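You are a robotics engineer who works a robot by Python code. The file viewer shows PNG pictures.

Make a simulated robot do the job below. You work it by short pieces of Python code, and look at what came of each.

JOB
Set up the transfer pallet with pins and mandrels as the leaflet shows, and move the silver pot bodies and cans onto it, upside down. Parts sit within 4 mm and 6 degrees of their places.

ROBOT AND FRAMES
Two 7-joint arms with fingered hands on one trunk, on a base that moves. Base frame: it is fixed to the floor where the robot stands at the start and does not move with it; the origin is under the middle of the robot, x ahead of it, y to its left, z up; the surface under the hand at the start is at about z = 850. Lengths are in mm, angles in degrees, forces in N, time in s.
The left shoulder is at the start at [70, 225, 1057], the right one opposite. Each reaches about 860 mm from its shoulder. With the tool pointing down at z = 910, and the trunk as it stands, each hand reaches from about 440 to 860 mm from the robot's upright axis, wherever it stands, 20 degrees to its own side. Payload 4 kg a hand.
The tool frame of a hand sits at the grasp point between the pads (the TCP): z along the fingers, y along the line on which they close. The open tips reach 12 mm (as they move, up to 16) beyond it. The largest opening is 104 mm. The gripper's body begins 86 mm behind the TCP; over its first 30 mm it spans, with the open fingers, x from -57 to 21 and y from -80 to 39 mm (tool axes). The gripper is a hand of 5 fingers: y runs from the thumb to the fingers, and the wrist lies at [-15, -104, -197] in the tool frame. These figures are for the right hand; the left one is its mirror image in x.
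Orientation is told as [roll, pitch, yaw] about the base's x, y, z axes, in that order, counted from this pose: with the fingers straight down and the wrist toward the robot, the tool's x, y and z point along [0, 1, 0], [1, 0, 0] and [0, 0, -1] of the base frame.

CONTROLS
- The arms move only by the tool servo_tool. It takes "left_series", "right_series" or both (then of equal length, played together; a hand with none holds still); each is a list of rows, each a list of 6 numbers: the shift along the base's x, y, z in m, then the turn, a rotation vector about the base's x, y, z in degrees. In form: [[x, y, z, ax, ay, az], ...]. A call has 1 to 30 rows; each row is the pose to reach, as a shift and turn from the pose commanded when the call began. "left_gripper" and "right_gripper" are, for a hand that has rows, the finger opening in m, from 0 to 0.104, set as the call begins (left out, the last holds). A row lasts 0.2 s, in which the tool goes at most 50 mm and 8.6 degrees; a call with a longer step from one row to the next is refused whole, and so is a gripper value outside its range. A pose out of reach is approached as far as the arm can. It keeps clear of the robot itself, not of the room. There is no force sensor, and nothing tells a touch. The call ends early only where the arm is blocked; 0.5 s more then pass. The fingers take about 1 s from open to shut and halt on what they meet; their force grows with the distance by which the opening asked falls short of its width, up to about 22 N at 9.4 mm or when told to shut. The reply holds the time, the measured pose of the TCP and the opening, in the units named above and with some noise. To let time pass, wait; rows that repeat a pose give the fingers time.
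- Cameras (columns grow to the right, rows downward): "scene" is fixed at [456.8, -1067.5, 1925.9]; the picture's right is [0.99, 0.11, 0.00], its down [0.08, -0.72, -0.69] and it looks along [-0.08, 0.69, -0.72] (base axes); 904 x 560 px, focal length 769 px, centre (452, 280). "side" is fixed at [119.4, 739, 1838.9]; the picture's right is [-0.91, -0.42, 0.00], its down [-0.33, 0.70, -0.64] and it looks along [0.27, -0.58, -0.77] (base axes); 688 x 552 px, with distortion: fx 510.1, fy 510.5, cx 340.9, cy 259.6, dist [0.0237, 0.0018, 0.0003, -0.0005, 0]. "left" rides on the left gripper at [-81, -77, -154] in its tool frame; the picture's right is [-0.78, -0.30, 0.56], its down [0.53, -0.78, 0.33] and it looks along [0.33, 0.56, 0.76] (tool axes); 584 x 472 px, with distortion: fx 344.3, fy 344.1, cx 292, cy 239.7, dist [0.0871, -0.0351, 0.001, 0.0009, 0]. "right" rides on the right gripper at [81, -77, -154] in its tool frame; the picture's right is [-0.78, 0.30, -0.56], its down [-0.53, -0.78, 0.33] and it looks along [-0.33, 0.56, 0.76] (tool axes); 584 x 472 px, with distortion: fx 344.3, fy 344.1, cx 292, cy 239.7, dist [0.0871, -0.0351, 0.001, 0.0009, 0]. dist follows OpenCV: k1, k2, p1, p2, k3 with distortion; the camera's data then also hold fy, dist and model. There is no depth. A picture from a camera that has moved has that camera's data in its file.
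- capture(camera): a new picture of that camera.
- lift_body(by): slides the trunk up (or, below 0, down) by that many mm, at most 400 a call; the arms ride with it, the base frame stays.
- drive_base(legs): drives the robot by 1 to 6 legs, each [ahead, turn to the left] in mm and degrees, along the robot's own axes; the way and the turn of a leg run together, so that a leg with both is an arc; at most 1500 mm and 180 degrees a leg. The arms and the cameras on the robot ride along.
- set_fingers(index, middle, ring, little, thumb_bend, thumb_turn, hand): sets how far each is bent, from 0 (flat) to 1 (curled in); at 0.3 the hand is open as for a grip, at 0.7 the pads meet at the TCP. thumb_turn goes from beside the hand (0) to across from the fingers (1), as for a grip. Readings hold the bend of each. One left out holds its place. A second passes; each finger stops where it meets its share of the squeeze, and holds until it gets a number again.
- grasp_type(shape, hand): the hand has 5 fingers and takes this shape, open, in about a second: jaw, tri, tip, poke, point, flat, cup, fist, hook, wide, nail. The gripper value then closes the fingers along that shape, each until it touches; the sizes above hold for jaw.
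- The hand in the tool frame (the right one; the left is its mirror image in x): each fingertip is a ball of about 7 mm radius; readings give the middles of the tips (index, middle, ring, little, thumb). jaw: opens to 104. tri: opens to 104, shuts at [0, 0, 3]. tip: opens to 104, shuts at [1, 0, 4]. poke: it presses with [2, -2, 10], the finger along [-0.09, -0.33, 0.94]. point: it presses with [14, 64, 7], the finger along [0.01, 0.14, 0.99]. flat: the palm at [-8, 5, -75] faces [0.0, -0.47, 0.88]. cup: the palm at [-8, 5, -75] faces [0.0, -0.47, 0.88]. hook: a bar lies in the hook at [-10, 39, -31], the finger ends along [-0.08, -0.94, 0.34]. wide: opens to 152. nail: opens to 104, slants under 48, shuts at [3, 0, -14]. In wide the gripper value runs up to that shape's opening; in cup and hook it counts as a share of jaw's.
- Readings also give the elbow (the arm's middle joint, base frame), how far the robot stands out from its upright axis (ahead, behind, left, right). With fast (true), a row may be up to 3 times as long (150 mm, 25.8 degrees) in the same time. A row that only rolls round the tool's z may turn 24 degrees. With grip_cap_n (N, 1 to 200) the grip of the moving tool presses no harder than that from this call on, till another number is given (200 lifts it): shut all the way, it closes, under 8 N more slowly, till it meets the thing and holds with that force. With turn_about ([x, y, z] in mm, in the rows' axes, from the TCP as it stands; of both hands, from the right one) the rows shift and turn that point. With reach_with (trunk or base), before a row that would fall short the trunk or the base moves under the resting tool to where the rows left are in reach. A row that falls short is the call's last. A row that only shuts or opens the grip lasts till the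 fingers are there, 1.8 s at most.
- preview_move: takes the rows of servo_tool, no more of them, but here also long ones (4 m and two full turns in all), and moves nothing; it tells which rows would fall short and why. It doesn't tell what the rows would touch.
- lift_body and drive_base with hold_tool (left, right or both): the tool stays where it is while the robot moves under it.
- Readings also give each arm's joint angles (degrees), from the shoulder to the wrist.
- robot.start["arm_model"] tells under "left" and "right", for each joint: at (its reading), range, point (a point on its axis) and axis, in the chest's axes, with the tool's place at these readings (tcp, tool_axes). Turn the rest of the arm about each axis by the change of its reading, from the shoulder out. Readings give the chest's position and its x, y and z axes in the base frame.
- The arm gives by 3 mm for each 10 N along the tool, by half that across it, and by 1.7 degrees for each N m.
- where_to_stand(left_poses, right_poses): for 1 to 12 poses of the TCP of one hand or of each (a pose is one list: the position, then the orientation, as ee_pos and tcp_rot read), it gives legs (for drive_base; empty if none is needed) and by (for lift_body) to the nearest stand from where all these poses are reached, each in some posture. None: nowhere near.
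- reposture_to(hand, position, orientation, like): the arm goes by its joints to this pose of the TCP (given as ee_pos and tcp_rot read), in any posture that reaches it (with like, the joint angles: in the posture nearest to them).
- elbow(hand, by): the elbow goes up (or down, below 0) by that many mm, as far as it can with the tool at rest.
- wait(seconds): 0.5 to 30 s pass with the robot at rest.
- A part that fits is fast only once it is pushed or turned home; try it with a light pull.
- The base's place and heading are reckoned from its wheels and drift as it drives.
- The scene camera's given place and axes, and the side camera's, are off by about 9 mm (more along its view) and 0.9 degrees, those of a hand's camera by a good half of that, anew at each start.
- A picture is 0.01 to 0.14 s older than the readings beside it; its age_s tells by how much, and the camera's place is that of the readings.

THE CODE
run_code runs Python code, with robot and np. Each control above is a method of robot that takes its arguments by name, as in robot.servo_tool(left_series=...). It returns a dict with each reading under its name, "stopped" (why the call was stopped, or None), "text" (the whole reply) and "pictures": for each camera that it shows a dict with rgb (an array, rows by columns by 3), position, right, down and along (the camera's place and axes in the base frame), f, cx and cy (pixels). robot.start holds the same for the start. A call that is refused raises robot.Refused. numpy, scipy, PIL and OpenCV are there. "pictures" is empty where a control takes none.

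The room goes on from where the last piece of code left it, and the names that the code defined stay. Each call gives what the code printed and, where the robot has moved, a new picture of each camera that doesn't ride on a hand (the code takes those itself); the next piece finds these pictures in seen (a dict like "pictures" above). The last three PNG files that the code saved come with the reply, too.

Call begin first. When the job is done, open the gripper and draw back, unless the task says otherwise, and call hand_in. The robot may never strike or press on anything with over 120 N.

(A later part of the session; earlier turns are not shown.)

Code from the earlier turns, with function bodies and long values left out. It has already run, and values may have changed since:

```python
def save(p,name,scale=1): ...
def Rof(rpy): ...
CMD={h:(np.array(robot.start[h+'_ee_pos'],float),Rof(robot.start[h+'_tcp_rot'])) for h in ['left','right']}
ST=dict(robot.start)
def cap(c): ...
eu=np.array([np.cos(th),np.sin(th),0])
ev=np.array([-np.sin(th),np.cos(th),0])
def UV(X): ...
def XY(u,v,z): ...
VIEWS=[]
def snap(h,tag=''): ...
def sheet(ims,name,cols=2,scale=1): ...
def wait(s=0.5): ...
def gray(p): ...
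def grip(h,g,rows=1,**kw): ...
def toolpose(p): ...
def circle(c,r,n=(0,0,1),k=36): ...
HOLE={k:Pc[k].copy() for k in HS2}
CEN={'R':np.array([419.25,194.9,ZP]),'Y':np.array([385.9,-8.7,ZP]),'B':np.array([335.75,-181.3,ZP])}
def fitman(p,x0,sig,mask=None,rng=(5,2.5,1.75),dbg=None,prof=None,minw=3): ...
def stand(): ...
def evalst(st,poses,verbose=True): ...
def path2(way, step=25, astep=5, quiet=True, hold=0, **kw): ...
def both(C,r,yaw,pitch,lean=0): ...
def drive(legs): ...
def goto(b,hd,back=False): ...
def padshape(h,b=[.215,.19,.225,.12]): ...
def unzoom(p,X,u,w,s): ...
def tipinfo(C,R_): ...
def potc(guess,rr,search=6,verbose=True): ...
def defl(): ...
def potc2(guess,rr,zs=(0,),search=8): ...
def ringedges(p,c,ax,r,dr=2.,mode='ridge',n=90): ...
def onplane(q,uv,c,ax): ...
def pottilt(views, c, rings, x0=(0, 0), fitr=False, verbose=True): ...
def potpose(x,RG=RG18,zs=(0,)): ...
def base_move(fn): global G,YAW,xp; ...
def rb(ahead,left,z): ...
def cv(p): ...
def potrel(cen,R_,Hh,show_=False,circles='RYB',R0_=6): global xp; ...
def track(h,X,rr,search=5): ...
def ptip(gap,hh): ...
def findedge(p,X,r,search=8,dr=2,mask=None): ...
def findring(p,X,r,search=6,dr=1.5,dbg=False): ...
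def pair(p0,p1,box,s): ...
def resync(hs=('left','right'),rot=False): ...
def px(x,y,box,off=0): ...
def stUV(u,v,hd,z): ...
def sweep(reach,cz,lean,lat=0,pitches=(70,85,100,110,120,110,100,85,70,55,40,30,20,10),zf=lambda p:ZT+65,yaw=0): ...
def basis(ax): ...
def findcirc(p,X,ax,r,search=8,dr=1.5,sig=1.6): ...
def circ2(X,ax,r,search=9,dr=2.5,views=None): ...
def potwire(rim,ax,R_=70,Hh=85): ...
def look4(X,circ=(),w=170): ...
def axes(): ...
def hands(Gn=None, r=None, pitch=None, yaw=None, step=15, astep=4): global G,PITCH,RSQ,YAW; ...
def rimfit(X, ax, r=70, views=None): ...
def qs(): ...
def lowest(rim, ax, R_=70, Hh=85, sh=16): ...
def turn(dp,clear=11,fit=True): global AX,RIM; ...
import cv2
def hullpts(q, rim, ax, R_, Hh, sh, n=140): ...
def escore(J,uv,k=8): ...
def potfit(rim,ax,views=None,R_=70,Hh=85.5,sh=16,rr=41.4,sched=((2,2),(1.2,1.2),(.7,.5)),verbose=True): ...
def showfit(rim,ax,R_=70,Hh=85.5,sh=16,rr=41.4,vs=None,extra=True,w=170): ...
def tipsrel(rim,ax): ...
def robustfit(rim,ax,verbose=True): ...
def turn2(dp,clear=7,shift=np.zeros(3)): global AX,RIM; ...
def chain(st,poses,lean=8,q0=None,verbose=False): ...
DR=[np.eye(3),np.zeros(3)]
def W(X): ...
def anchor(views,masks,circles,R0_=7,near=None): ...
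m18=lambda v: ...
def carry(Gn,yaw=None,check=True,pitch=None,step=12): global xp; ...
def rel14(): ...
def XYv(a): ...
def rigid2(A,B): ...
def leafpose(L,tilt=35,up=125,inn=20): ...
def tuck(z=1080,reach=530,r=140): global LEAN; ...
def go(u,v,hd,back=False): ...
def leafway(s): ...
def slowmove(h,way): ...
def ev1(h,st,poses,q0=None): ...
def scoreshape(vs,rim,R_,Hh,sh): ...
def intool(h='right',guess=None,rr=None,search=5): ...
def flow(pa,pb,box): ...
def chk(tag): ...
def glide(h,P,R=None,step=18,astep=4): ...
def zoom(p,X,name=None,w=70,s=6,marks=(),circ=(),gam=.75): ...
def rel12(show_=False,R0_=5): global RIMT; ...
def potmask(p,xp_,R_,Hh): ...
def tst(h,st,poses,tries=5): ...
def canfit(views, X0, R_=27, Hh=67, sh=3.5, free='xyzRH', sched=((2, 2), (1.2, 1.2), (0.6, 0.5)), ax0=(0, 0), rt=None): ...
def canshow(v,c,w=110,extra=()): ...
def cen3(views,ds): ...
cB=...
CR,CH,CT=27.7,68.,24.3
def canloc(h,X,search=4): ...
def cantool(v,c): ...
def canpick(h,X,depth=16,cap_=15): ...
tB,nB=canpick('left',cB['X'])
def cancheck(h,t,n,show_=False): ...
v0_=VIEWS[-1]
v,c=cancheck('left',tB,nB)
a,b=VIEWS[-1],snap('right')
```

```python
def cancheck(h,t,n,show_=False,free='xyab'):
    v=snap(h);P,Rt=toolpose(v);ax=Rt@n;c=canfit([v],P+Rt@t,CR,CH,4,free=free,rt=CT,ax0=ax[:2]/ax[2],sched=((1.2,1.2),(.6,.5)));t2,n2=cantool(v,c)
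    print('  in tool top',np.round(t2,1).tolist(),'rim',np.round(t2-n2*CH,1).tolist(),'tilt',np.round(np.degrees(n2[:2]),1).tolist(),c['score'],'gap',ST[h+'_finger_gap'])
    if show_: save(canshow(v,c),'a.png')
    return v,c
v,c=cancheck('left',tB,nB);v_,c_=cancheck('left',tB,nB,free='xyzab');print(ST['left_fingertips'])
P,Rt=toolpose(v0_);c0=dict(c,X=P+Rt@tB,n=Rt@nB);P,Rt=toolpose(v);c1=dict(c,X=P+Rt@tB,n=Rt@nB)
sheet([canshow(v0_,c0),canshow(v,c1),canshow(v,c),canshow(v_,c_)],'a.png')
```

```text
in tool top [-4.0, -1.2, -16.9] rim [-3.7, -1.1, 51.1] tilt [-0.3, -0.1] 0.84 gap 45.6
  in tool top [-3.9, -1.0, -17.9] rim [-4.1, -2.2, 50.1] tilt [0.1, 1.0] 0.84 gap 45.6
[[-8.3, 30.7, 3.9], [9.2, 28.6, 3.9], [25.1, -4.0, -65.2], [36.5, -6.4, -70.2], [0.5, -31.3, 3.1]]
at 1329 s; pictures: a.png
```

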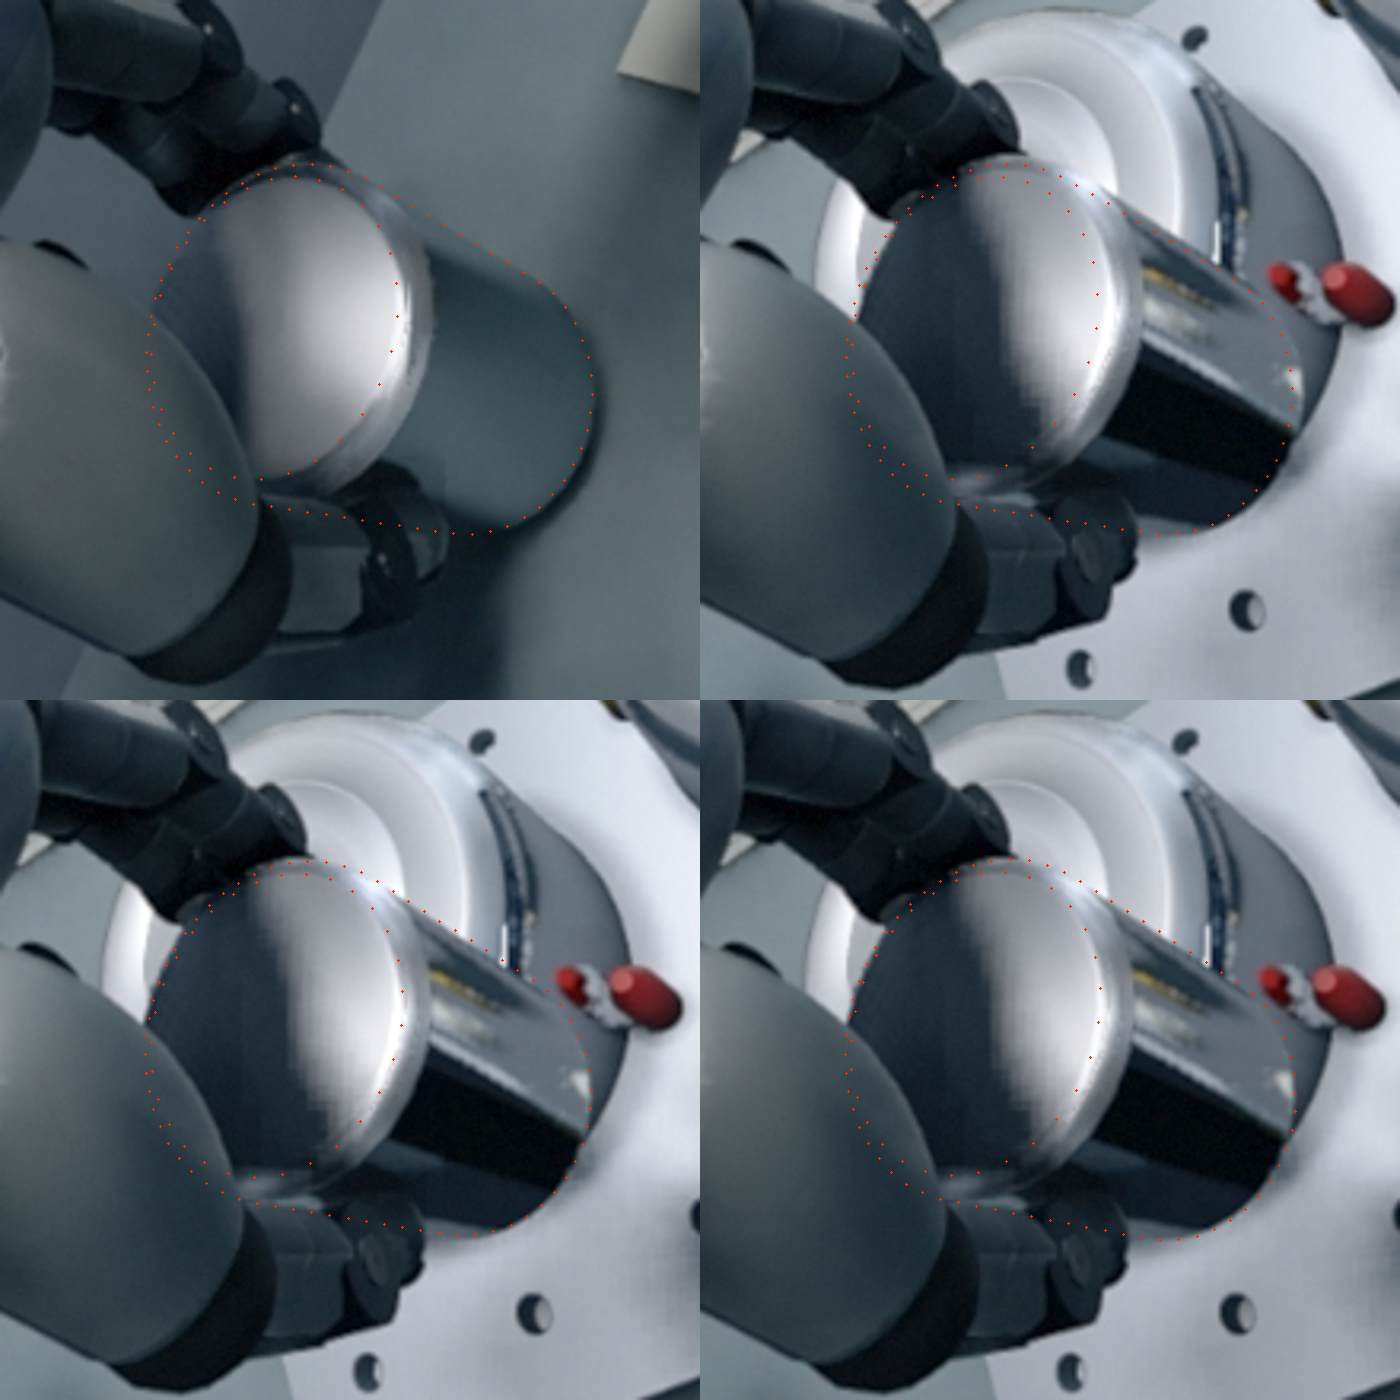

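```python
MH=32.9
def manloc(v,k,search=5,X=None):
    X=HOLE[k]+[0,0,MH] if X is None else X
    d_=findedge(v,X,18.2,search=search,dr=.5)
    x,info=fitman(v,np.r_[d_['X'],0,0],(4,4,.7,.01,.01),rng=(2.5,1.75))
    return x[:3],d_,info
def shiftall(dv):
    dv=np.r_[dv[:2],0]
    for D in (CEN,HOLE):
        for k in D: D[k]=D[k]+dv
    DR[1]=DR[1]+dv
x,d_,info=manloc(v,'M1',14);print(x-HOLE['M1'],d_['score'],d_['r'],info)
tB,nB=cantool(v,c)
assert d_['score']>.3
shiftall(x-HOLE['M1'])
R=Rof((0,0,-16));tgt=HOLE['M1']+[0,0,MH+50]-R@(tB-nB*CH)
glide('left',np.r_[tgt[:2],1070],R);glide('left',tgt,R);wait(.5)
v,c=cancheck('left',tB,nB);tB,nB=cantool(v,c)
for k in ('M1','M2'):
    x,d_,info=manloc(v,k);print(k,np.round(x-HOLE[k],1),np.round(d_['X']-HOLE[k],1),round(d_['score'],2),round(d_['r'],2),info)
print('rim',c['X']-c['n']*CH-HOLE['M1'],ST['left_joint angles'])
save(canshow(v,c,w=170,extra=[circle(HOLE[k]+[0,0,MH],18.2) for k in ('M1','M2')]+[circle(HOLE['M1'],24.75)]),'a.png')
```

```text
[-3.5  2.2 32.4] 0.996967366364439 17.991689601241212 {'n': 180, 'top': 60, 'med': 0.18, 'mean': 0.05}
  in tool top [-4.3, -0.1, -16.9] rim [-3.4, -1.6, 51.1] tilt [-0.7, 1.2] 0.84 gap 45.6
M1 [-1.4 -0.6 32.4] [-2.6  0.5 32.9] 0.18 17.56 {'n': 117, 'top': 35, 'med': 0.33, 'mean': 0.1}
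M2 [-1.  -0.7 31.7] [-1.3 -0.5 32.9] 1.0 18.01 {'n': 174, 'top': 60, 'med': 0.13, 'mean': 0.09}
rim [-1.   0.7 83.2] [77.5, 48.7, -86.1, 123.0, 44.2, -80.6, 77.2]
at 1334 s; pictures: scene, side, a.png
```

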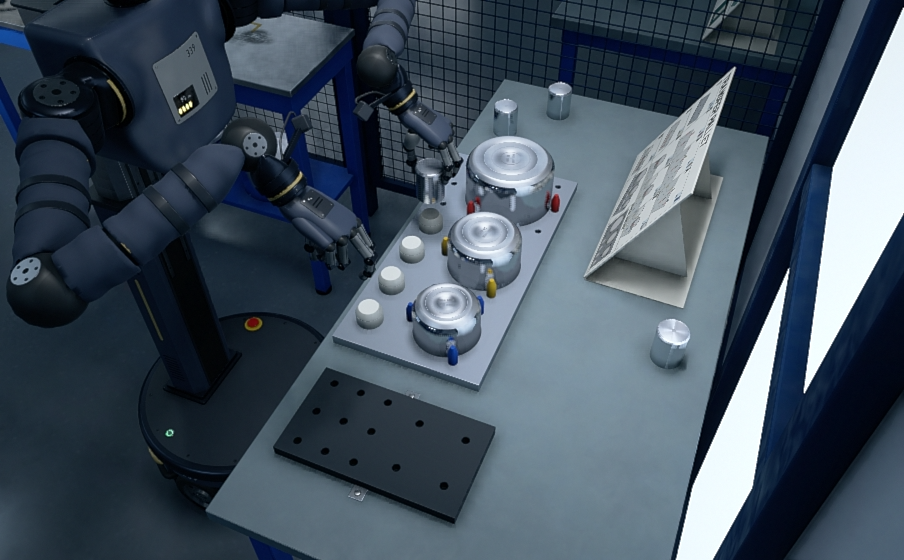

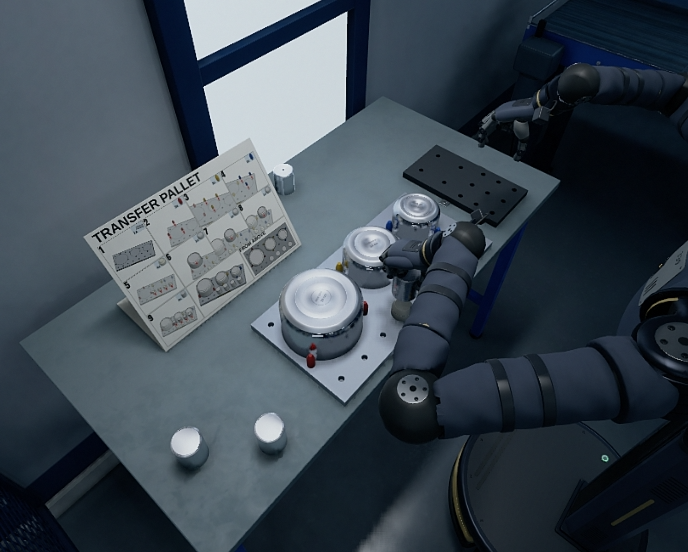

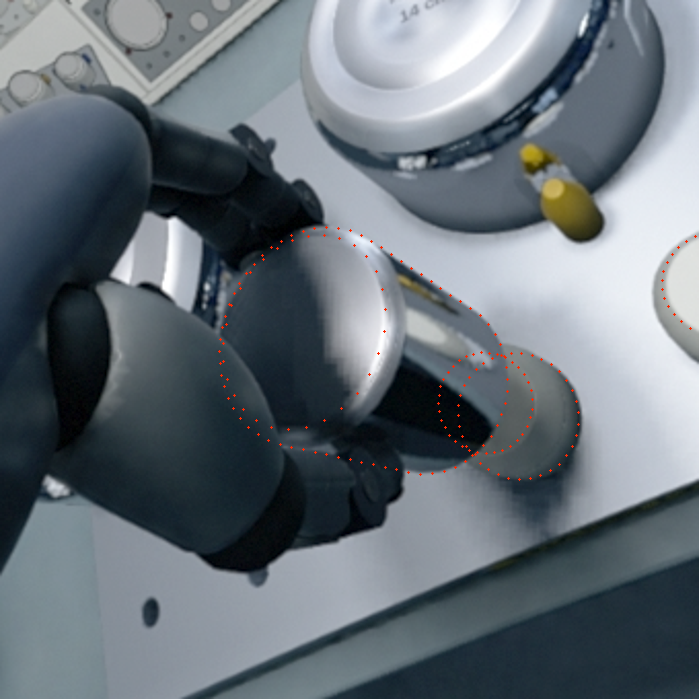

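```python
def candown(h,k,ref,t,n,levels=(38,22,10),off=(0,0)):
    ims=[]
    for z in list(levels)+[0]:
        v,c=cancheck(h,t,n);t2,n2=cantool(v,c)
        x,d_,info=manloc(v,ref) if ref else (None,None,None)
        dv=(x-HOLE[ref]-[0,0,MH]) if ref and d_['score']>.5 else np.r_[off,0]
        rim=c['X']-c['n']*CH;e=rim-HOLE[k]-dv;print('   ref',np.round(dv,1).tolist(),'rim-place',np.round(e,1).tolist())
        if np.linalg.norm(t2-n2*CH-(t-n*CH))>3 or np.hypot(*e[:2])>4: save(canshow(v,c,w=170),'a.png');raise RuntimeError('changed')
        t,n=t2,n2;dxy=-e[:2]*(1 if e[2]>25 else .5)
        glide(h,CMD[h][0]+np.r_[dxy,z-e[2]-(.7 if z==0 else 0)],step=5 if z>25 else 3);wait(.5)
    v,c=cancheck(h,t,n);print('   rim-place',np.round(c['X']-c['n']*CH-HOLE[k]-dv,1).tolist(),'hand-cmd',np.round(toolpose(v)[0]-CMD[h][0],1).tolist())
    save(canshow(v,c,w=170),'a.png');return t,n
tB,nB=candown('left','M1','M2',tB,nB)
```

```text
in tool top [-4.1, 0.0, -16.9] rim [-3.5, -1.6, 51.1] tilt [-0.5, 1.4] 0.82 gap 45.6
   ref [-1.0, -0.7, -1.2] rim-place [-0.1, 1.2, 84.4]
  in tool top [-4.7, 0.7, -16.9] rim [-4.8, -1.5, 51.1] tilt [0.2, 1.8] 0.8 gap 45.7
   ref [0.0, -1.1, -0.4] rim-place [-0.2, -2.0, 38.3]
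  in tool top [-4.1, -0.2, -16.9] rim [-5.3, -2.1, 51.1] tilt [1.0, 1.6] 0.77 gap 45.7
   ref [0.6, 0.8, -1.3] rim-place [-0.7, -0.8, 21.9]
  in tool top [-3.5, -0.3, -16.9] rim [-4.7, -1.2, 51.1] tilt [1.0, 0.7] 0.74 gap 45.7
   ref [0.6, -0.9, 0.1] rim-place [0.3, -0.1, 10.0]
  in tool top [-4.6, -1.6, -16.9] rim [-4.3, 1.8, 51.0] tilt [-0.2, -2.9] 0.76 gap 45.5
   rim-place [2.9, -0.6, 1.2] hand-cmd [0.2, -1.2, 3.6]
at 1343 s; pictures: scene, side, a.png
```

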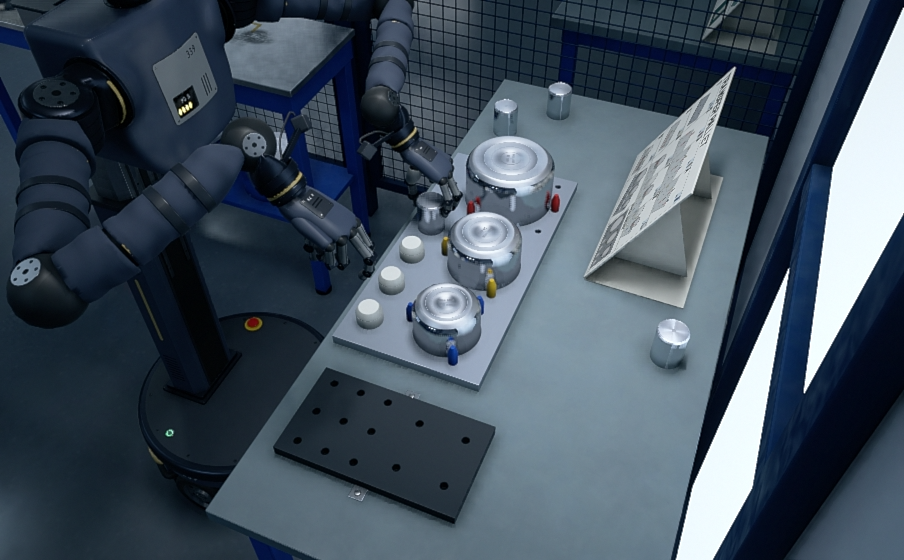

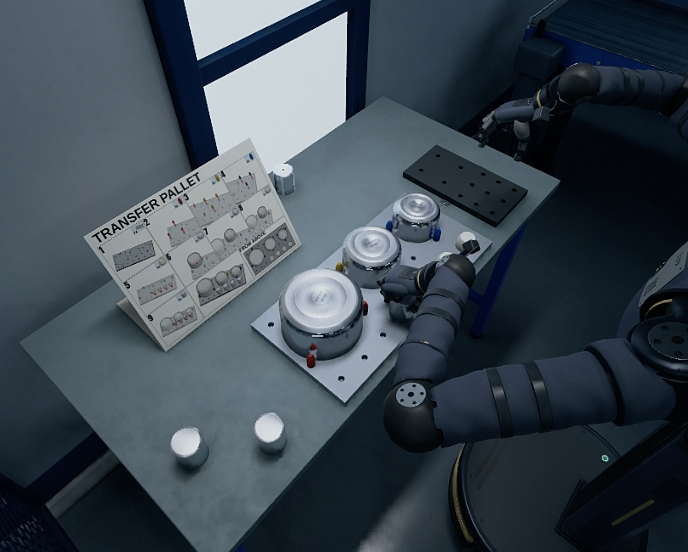

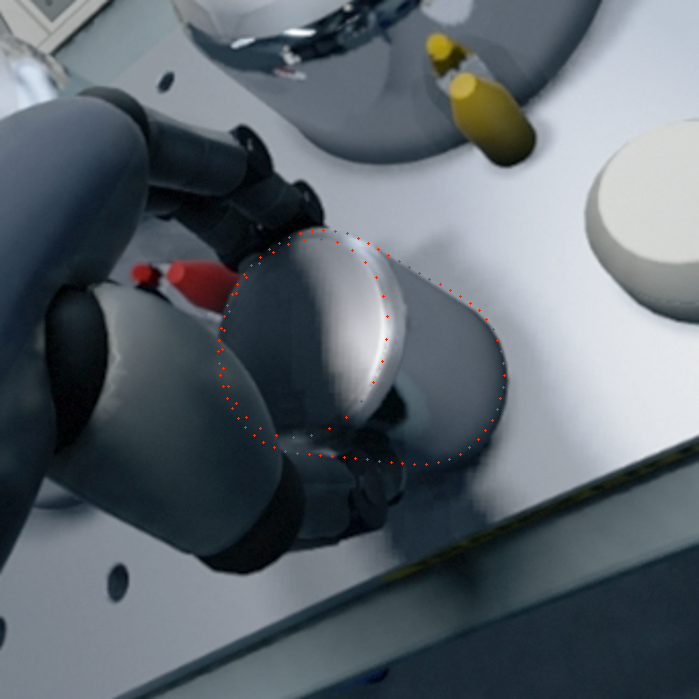

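```python
def canrelease(h,k):
    grip(h,58);grip(h,68);wait(.5)
    glide(h,CMD[h][0]+[0,0,40],step=6);wait(.5);v1=snap(h)
    glide(h,CMD[h][0]+[0,0,60]+eu*0);wait(.5);v2=snap(h)
    X=HOLE[k]+[0,0,CH];ds=[findedge(v_,X,CT,search=4,dr=.5) for v_ in (v1,v2)];print([(np.round(d_['X']-X,1).tolist(),round(d_['r'],1),round(d_['score'],2)) for d_ in ds])
    c=canfit([v1,v2],ds[1]['X'],CR,CH,4,free='xyzab',rt=CT,sched=((1.2,1.2),(.6,.5)));print('top-place',np.round(c['X']-X,1).tolist(),'tilt',np.round(np.degrees(c['n'][:2]),1).tolist(),c['score'])
    sheet([canshow(v1,c),canshow(v2,c),zoom(cap('scene'),XY(*UVH[k],900),w=40,s=8.7),zoom(cap('side'),XY(*UVH[k],900),w=35,s=10)],'a.png')
UVH=dict(M1=(234,158),M2=(234,68),M3=(233,-22),M4=(233,-112))
print(np.shape(eu))
canrelease('left','M1')
```

```text
(3,)
[([2.8, 0.8, 0.0], np.float64(25.3), np.float64(0.63)), ([0.5, 1.4, 0.0], np.float64(26.9), np.float64(0.84))]
top-place [0.5, -0.1, 2.5] tilt [-0.9, 0.2] 1.26
at 1350 s; pictures: scene, side, a.png
```

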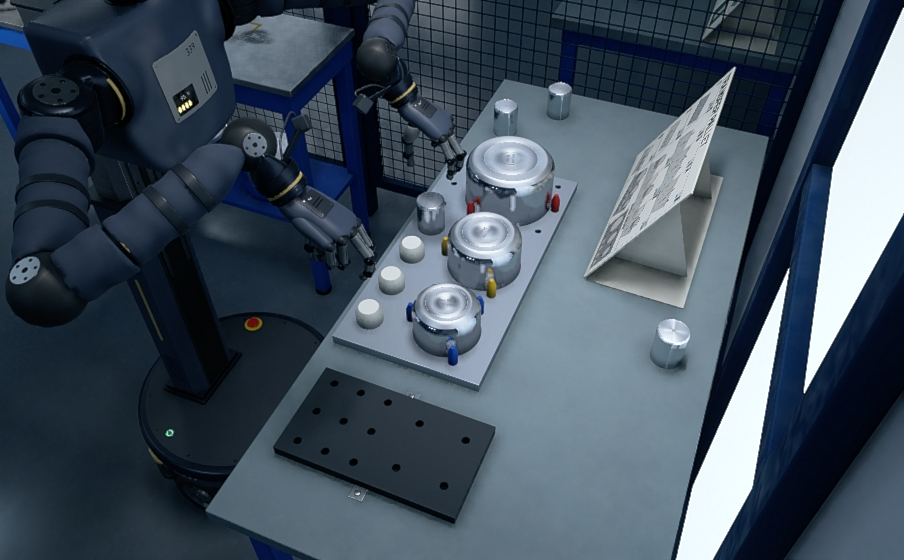

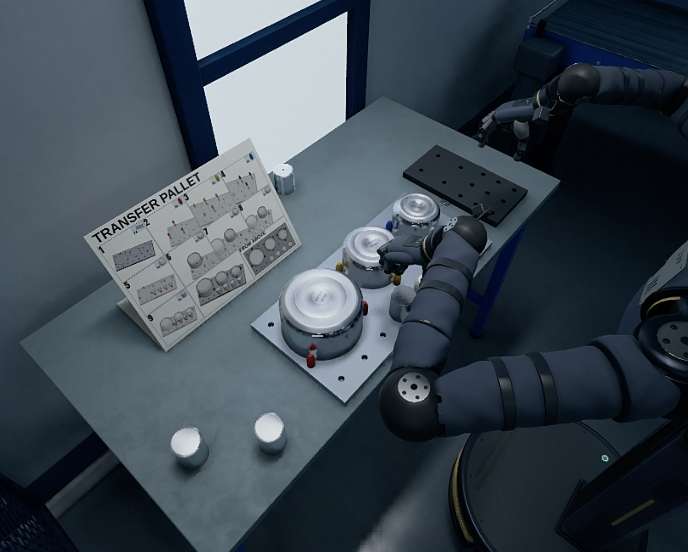

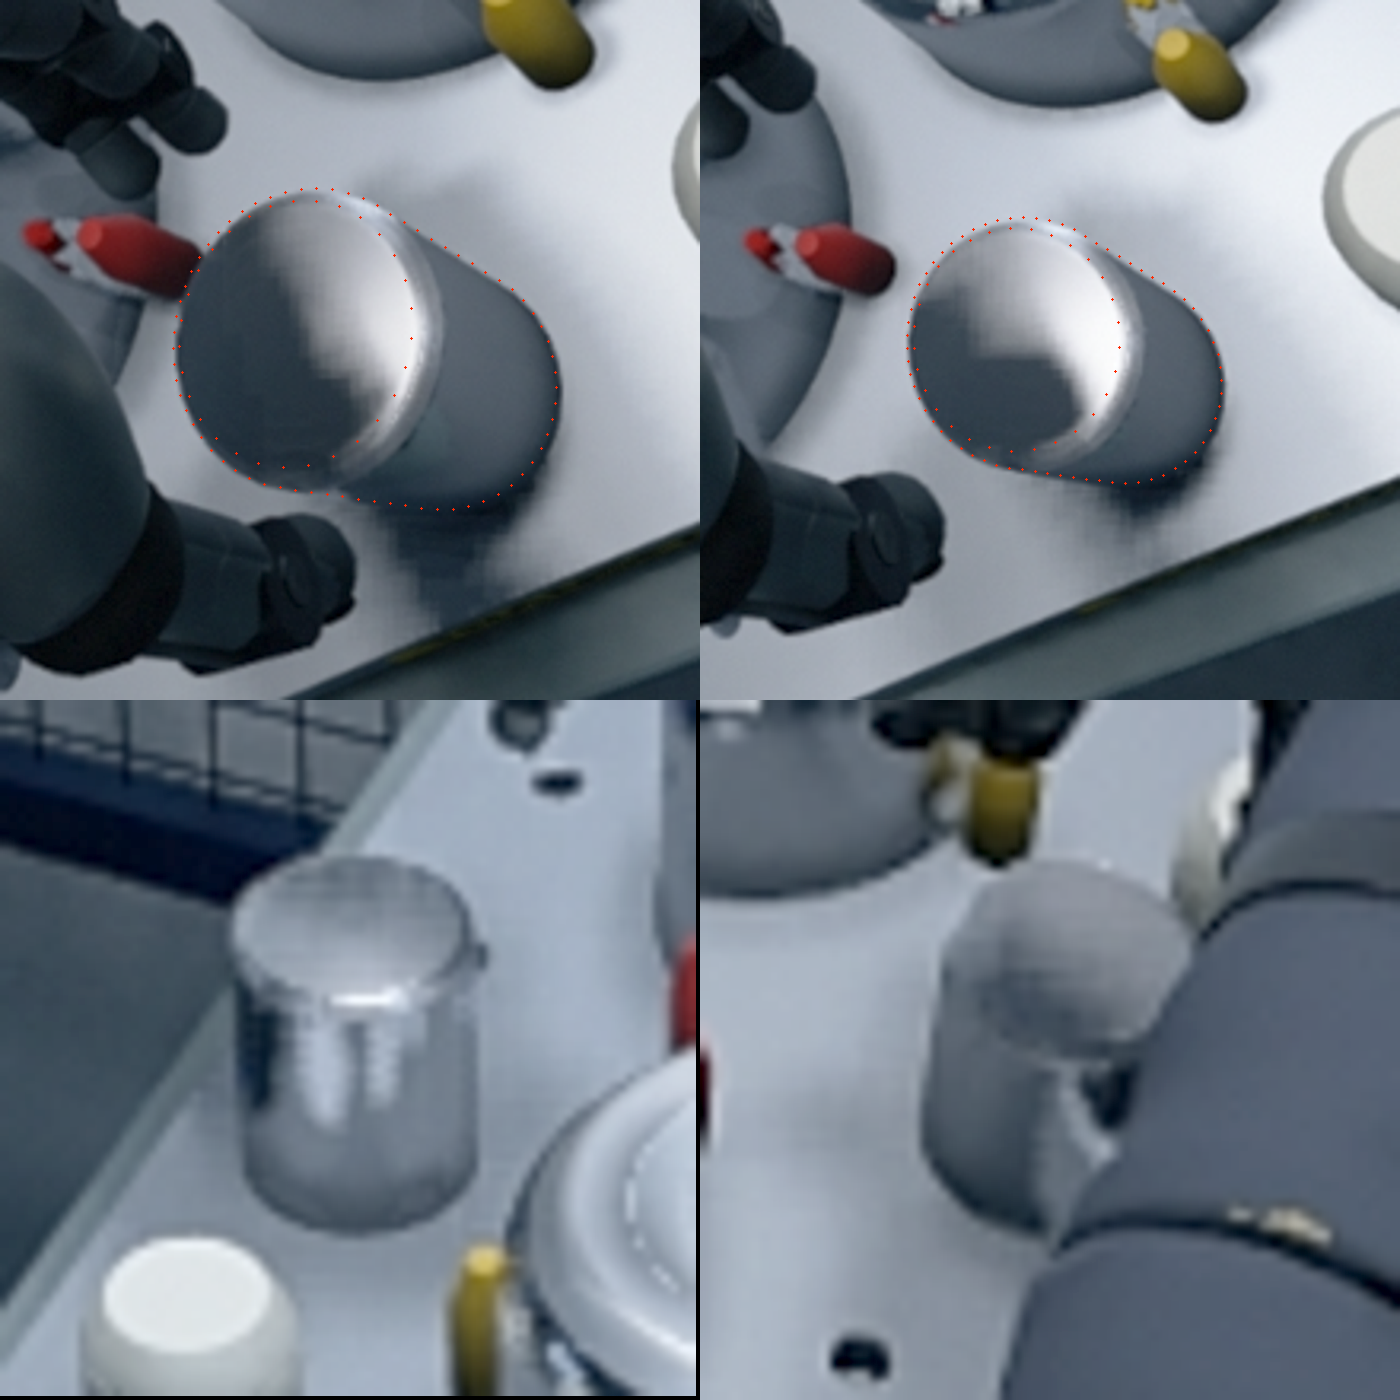

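```python
glide('left',rb(510,220,1110),Rof((0,0,stand()[2])))
go(-230,200,4)
RC=Rof((0,0,-5));XC_=W(XY(252,550,916.5));XD_=W(XY(347,668,916.5))
glide('left',XC_+[0,0,120]-15*eu,RC);wait(.5);a1=snap('left');print(ST['left_joint angles'],UV(ST['left_elbow']))
dC=findedge(a1,XC_,CT,search=12,dr=.5);print(dC['X']-XC_,dC['r'],dC['score'])
sheet([cv2.resize(a1['rgb'],None,fx=1.5,fy=1.5),zoom(a1,XC_-[0,0,30],w=90,s=4,circ=[circle(dC['X'],CT),circle(dC['X']-[0,0,CH],CR)])],'a.png')
```

```text
[[0.0, 79.6], [198.5, 0.0], [0.0, -59.2]]
stopped None (-175.7, 259.6, 3.8, 1255.4) G [ 353.2  294.6 1027.5] yaw 7.800000000000001
[81.1, 48.4, -82.5, 111.4, 54.1, -72.3, 58.2] [-103.3  735.2 1219.1]
[ 1.8 -2.2  0. ] 24.56863676860904 0.7112293902678589
at 1364 s; pictures: scene, side, a.png
```

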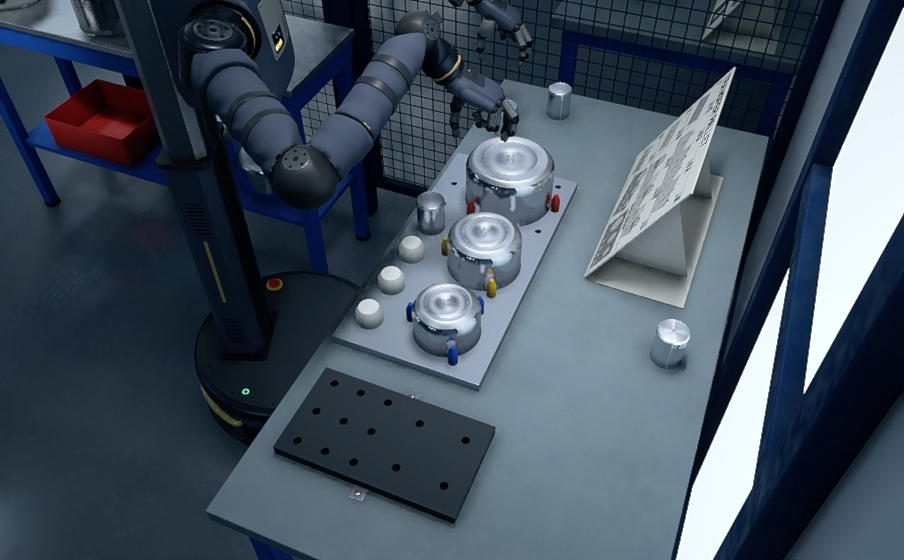

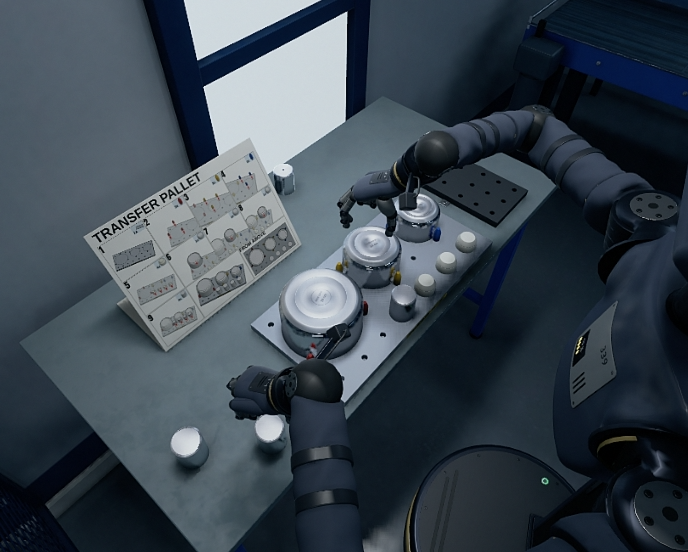

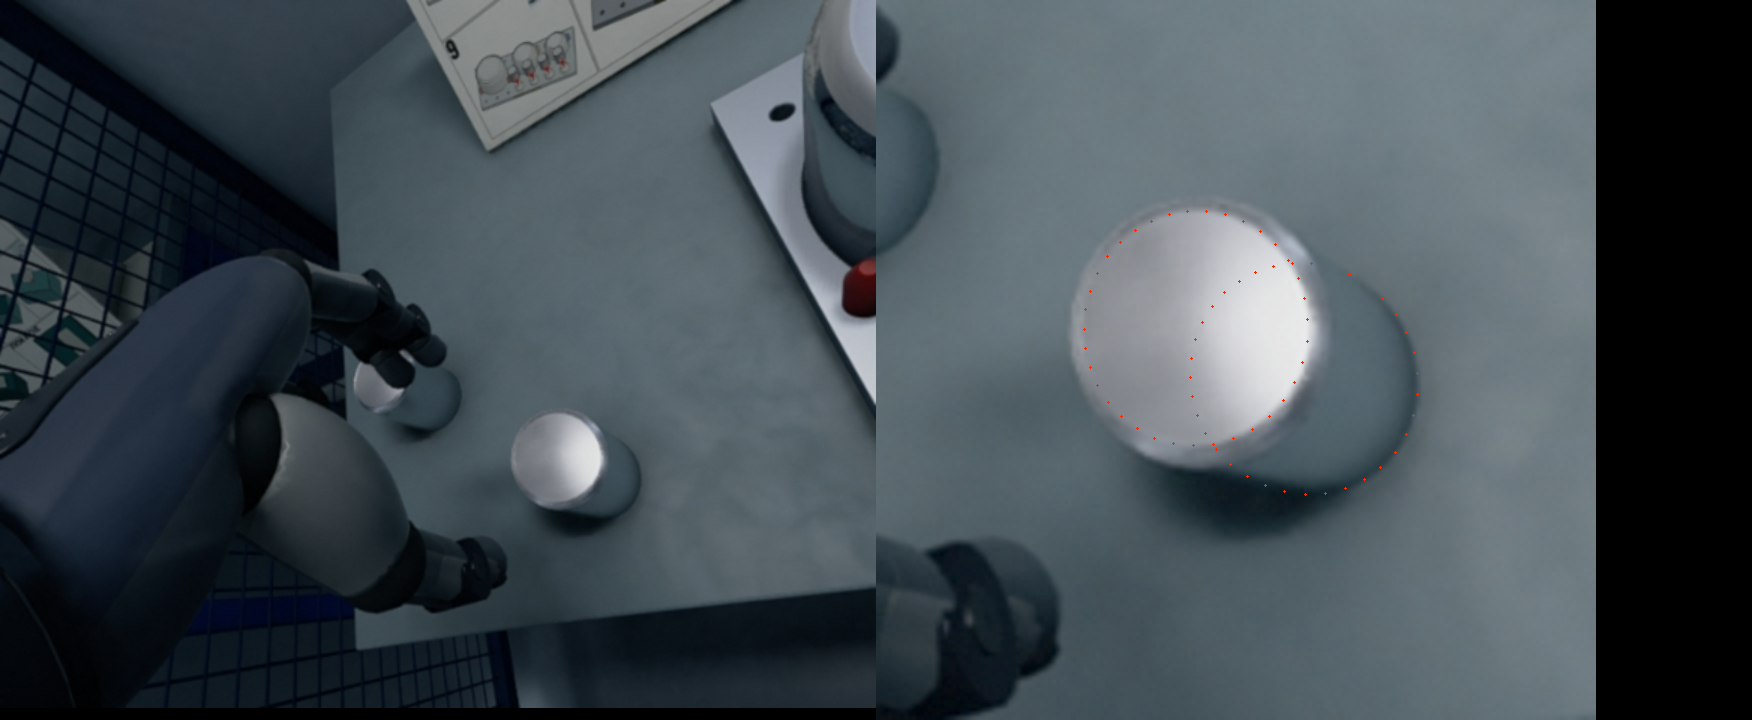

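```python
def canpick(h,X,depth=17,cap_=12,xo=.8):
    R=CMD[h][1];off=np.array([xo,.3,0]);grip(h,76,grip_cap_n=cap_)
    for zt,zn in ((28,14),(14,-depth)):
        v,d_=canloc(h,X);P,Rt=toolpose(v);X=d_['X'];d=X-Rt@off-P;print('  disc',np.round(X,1),round(d_['r'],1),round(d_['score'],2),'d',np.round(d,1))
        if d_['score']<.35 or np.hypot(*d[:2])>8: raise RuntimeError('doubt')
        if zn<0: glide(h,CMD[h][0]+[d[0],d[1],0]);d[:2]=0
        glide(h,CMD[h][0]+d+[0,0,zn],step=8);wait(.5)
    v0,d_=canloc(h,X);P,Rt=toolpose(v0);d=d_['X']-Rt@off-P;print('  down: d',np.round(d,1),round(d_['score'],2))
    if .8<np.hypot(*d[:2])<5 and d_['score']>.3: glide(h,CMD[h][0]+[d[0],d[1],0]);wait(.5)
    grip(h,0,grip_cap_n=cap_);wait(2);print('  gap',ST[h+'_finger_gap'],ST[h+'_fingertips'])
    v1=snap(h);c1=canfit([v1],X,CR,CH,4,free='xy',rt=CT,sched=((1.2,1.2),(.6,.5)));t1,n1=cantool(v1,c1)
    glide(h,CMD[h][0]+[0,0,10],step=3);wait(2)
    v2=snap(h);P,Rt=toolpose(v2);c2=canfit([v2],P+Rt@t1,CR,CH,4,free='xyab',rt=CT,sched=((1.2,1.2),(.6,.5)));t2,n2=cantool(v2,c2)
    print('  in tool',np.round(t1,1),c1['score'],'->',np.round(t2,1),np.round(np.degrees(n2[:2]),1),c2['score'],'gap',ST[h+'_finger_gap'])
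    sheet([canshow(v1,c1),canshow(v2,c2)],'a.png');return t2,n2
glide('left',dC['X']+[0,0,32],RC,step=15);wait(.5)
tC,nC=canpick('left',dC['X'])
```

```text
disc [393.3 453.9 916.5] 25.8 0.81 d [ -2.3   0.9 -33.6]
  disc [393.9 451.9 916.5] 25.1 0.72 d [  1.4  -0.2 -14.5]
  down: d [-1.5 -1.9 19.4] 0.56
  gap 48.0 [[-8.5, 31.1, 4.3], [9.0, 30.5, 4.5], [24.0, -5.0, -65.0], [36.7, -6.5, -71.7], [-0.1, -32.8, 3.6]]
  in tool [  0.7  -1.  -17.5] 0.86 -> [  0.5  -1.  -17.5] [-0.2 -0.1] 0.85 gap 48.0
at 1380 s; pictures: scene, side, a.png
```

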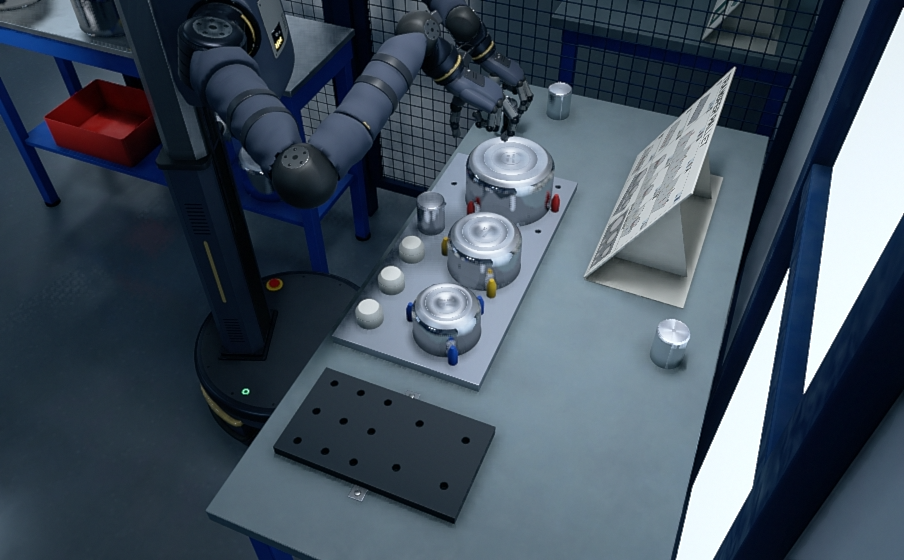

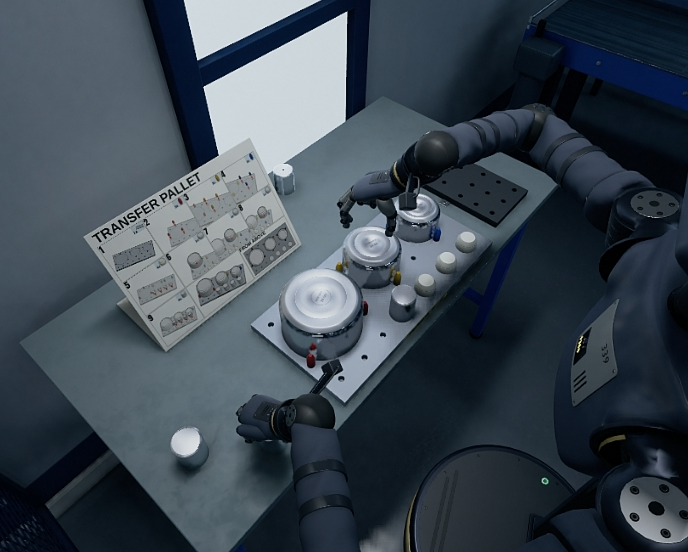

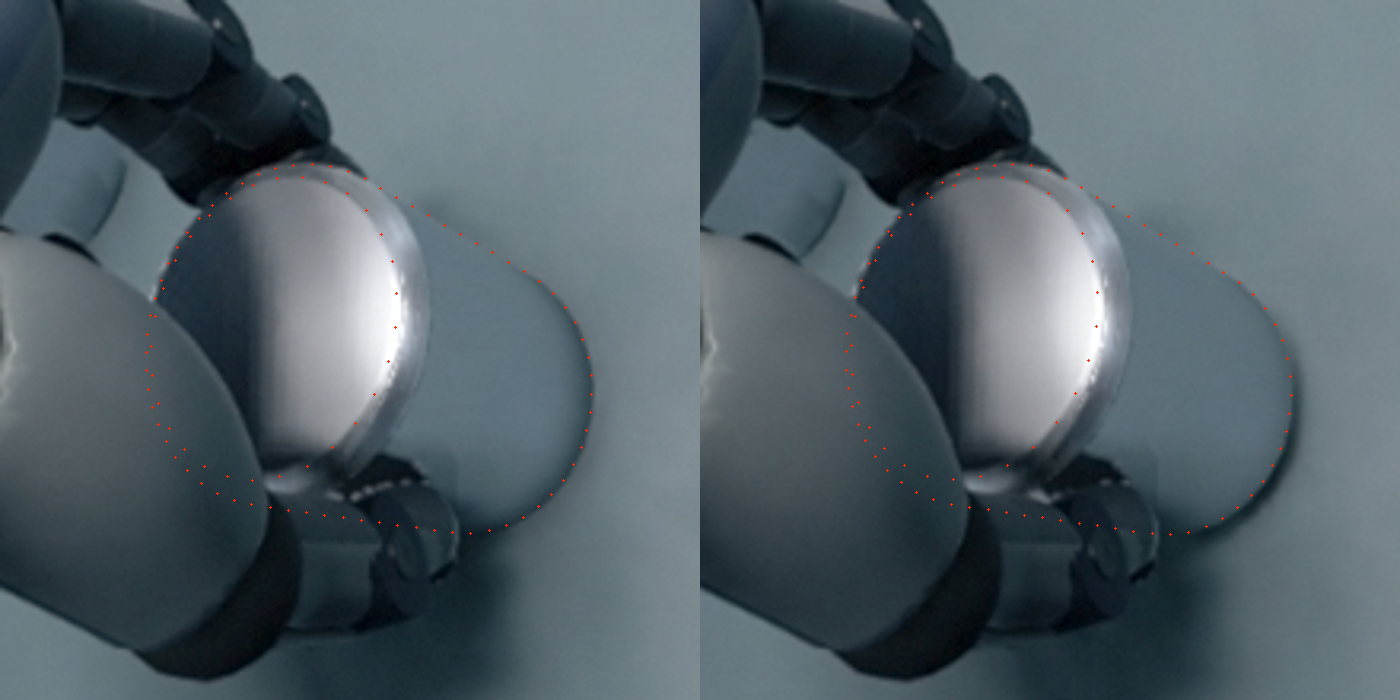

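```python
def canhover(h,k,ref,t,n,R):
    v,c=cancheck(h,t,n);t,n=cantool(v,c)
    P=HOLE[k]-R@(t-n*CH);glide(h,np.r_[(P+(ev*45 if h=='left' else -ev*45))[:2],1070],R);wait(.5)
    v,c=cancheck(h,t,n);t,n=cantool(v,c);x,d_,info=manloc(v,k,14);print(k,np.round(x-HOLE[k],1),round(d_['score'],2),round(d_['r'],1),info)
    if d_['score']<.5: save(v['rgb'],'a.png');raise RuntimeError('mandrel not found')
    shiftall(x-HOLE[k]);tgt=HOLE[k]+[0,0,MH+50]-R@(t-n*CH)
    glide(h,np.r_[tgt[:2],1050],R);glide(h,tgt,R);wait(.5)
    v,c=cancheck(h,t,n);t,n=cantool(v,c)
    for k_ in [k]+([ref] if ref else []):
        x,d_,info=manloc(v,k_);print(k_,np.round(x-HOLE[k_],1),round(d_['score'],2),round(d_['r'],2),info)
    print('rim',c['X']-c['n']*CH-HOLE[k],ST[h+'_joint angles'])
    save(canshow(v,c,w=170,extra=[circle(HOLE[k]+[0,0,MH],18.2),circle(HOLE[k],24.75)]),'a.png');return t,n
glide('left',CMD['left'][0]+[0,0,160],step=15);cancheck('left',tC,nC)
glide('left',rb(510,200,1075),Rof((0,0,stand()[2])))
base_move(lambda:robot.drive_base(legs=[[0,-55]]));resync(rot=True)
RM=Rof((0,0,-41))
print(ev1('left',stand(),[(HOLE['M2']+[0,0,z],(0,0,-41)) for z in (200,120,50)]))
tC,nC=canhover('left','M2','M3',tC,nC,RM)
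```

```text
in tool top [0.6, -0.9, -17.5] rim [0.8, -0.6, 50.5] tilt [-0.2, -0.2] 0.83 gap 48.0
stopped None (-176.8, 257.4, -51.8, 1260.3) G [ 151.6 -158.6 1027.5] yaw -47.7
([11, 13, 18], [58.0, 48.0, -85.0, 126.0, 25.0, -87.0, 90.0])
  in tool top [1.4, 1.5, -17.5] rim [-1.5, -1.0, 50.4] tilt [2.4, 2.2] 0.65 gap 46.8
  in tool top [1.4, -0.4, -17.5] rim [0.7, -0.8, 50.5] tilt [0.6, 0.4] 0.74 gap 46.7
M2 [-3.3 -4.  32.3] 0.96 17.9 {'n': 167, 'top': 49, 'med': 0.19, 'mean': 0.07}
  in tool top [1.0, -0.2, -17.5] rim [-0.9, -0.6, 50.5] tilt [1.6, 0.4] 0.69 gap 47.0
M2 [-5.4  5.  33.1] 0.19 19.12 {'n': 66, 'top': 25, 'med': 0.71, 'mean': -0.52}
M3 [ 0.6  0.2 31.8] 0.93 17.94 {'n': 174, 'top': 60, 'med': 0.19, 'mean': 0.09}
rim [-0.9 -1.8 82.5] [74.3, 47.1, -85.4, 130.9, 40.4, -93.8, 92.1]
at 1394 s; pictures: scene, side, a.png
```

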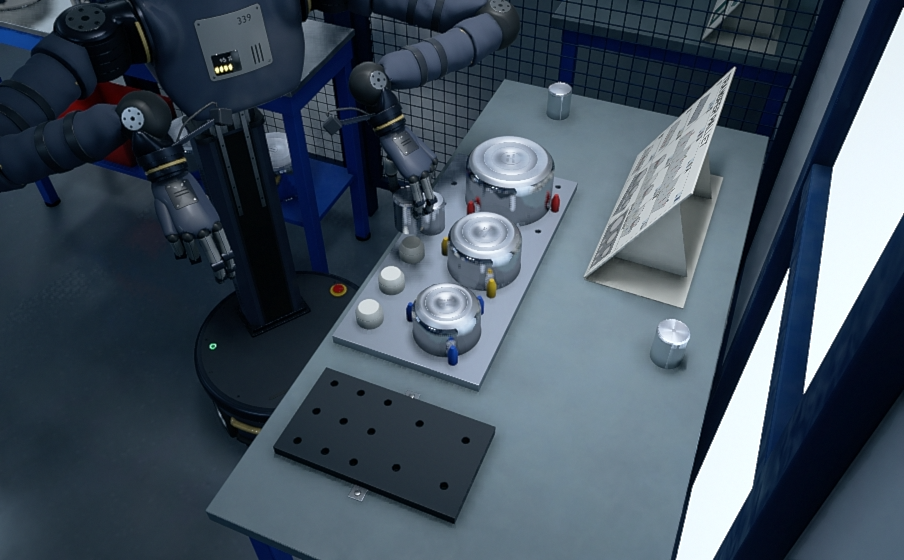

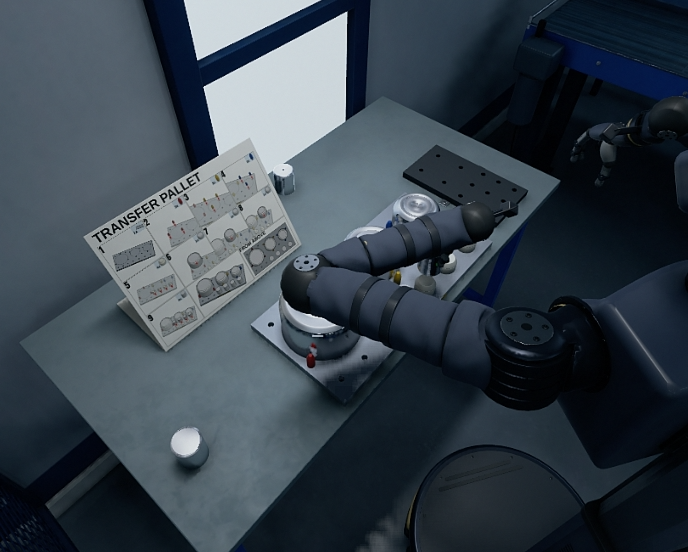

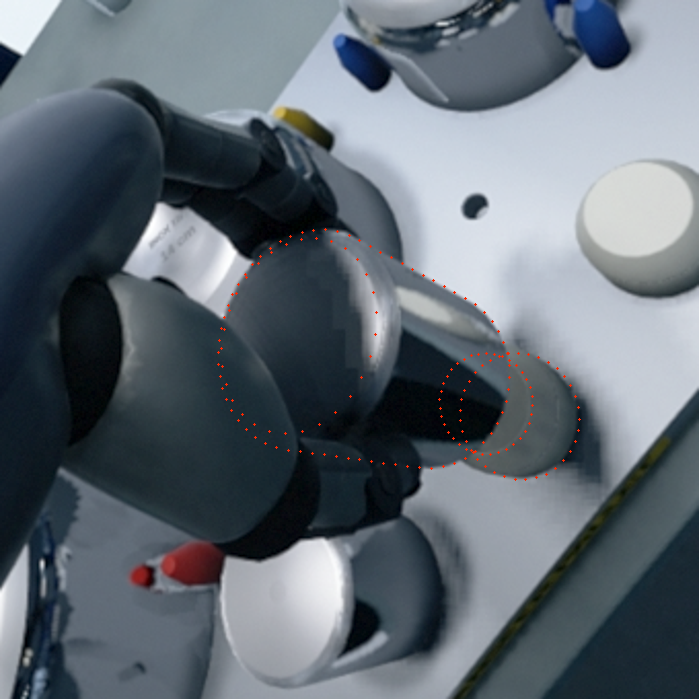

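```python
tC,nC=candown('left','M2','M3',tC,nC)
```

```text
in tool top [1.0, -0.2, -17.5] rim [-0.9, -0.6, 50.5] tilt [1.7, 0.4] 0.69 gap 47.0
   ref [0.6, 0.2, -1.0] rim-place [-1.5, -2.0, 83.4]
  in tool top [3.1, 0.6, -17.5] rim [0.3, -1.1, 50.4] tilt [2.3, 1.4] 0.62 gap 46.7
   ref [-1.0, 0.7, -1.0] rim-place [1.7, 0.3, 38.3]
  in tool top [3.5, 0.2, -17.5] rim [-0.8, -1.7, 50.3] tilt [3.6, 1.6] 0.62 gap 46.9
   ref [0.0, 1.0, -1.0] rim-place [-2.0, -0.1, 22.3]
  in tool top [3.1, 0.8, -17.5] rim [-2.5, -3.0, 50.2] tilt [4.7, 3.2] 0.61 gap 46.9
   ref [-0.2, 0.1, -1.2] rim-place [-3.6, -0.6, 10.3]
  in tool top [3.0, 1.9, -17.5] rim [-1.7, -5.9, 49.9] tilt [3.9, 6.5] 0.57 gap 47.2
   rim-place [-3.1, 2.3, 1.8] hand-cmd [-0.6, -1.2, 2.2]
at 1404 s; pictures: scene, side, a.png
```

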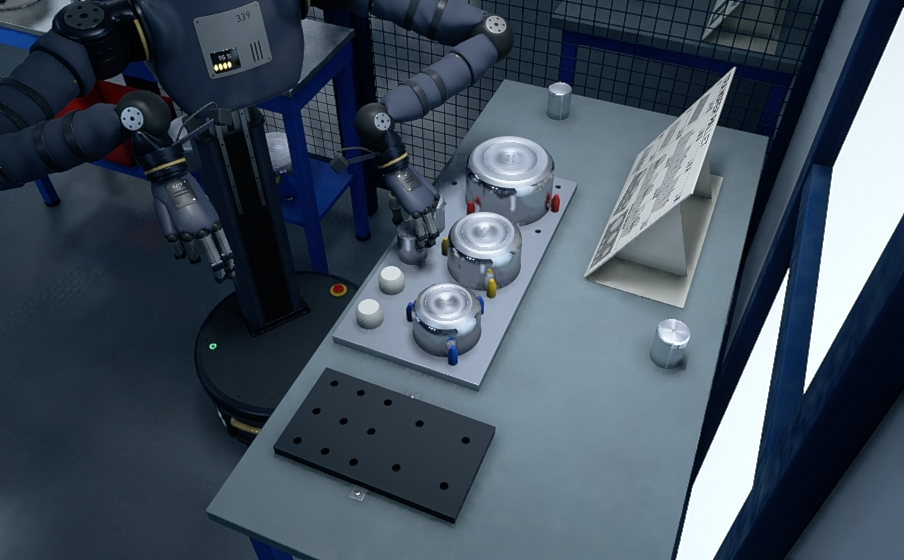

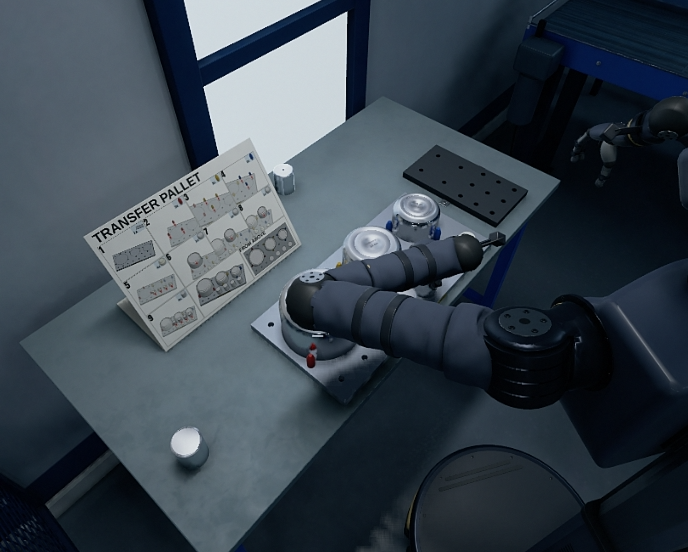

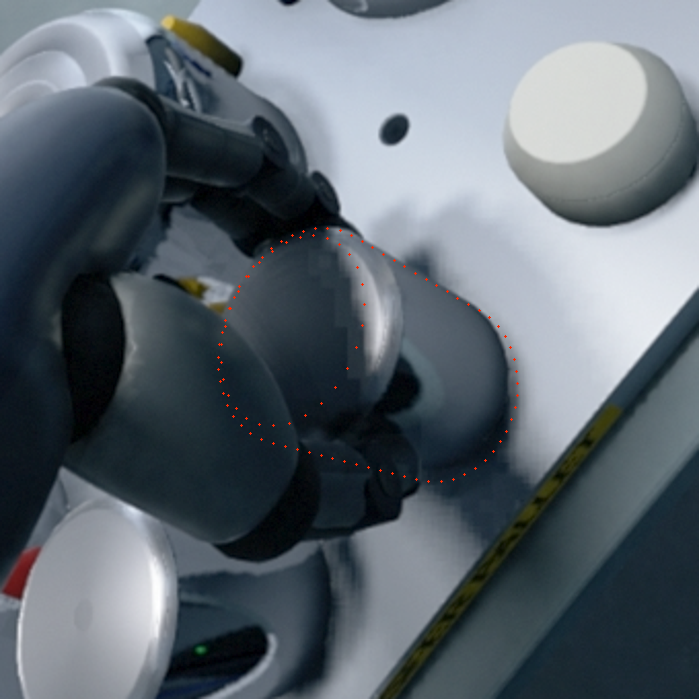

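```python
glide('left',CMD['left'][0]+[-1,0,-.5],step=3)
canrelease('left','M2')
```

```text
[([1.8, 1.0, 0.0], np.float64(26.1), np.float64(0.62)), ([2.2, 4.7, 0.0], np.float64(26.6), np.float64(0.69))]
top-place [1.5, 3.4, 0.3] tilt [-0.4, 2.3] 0.99
at 1412 s; pictures: scene, side, a.png
```

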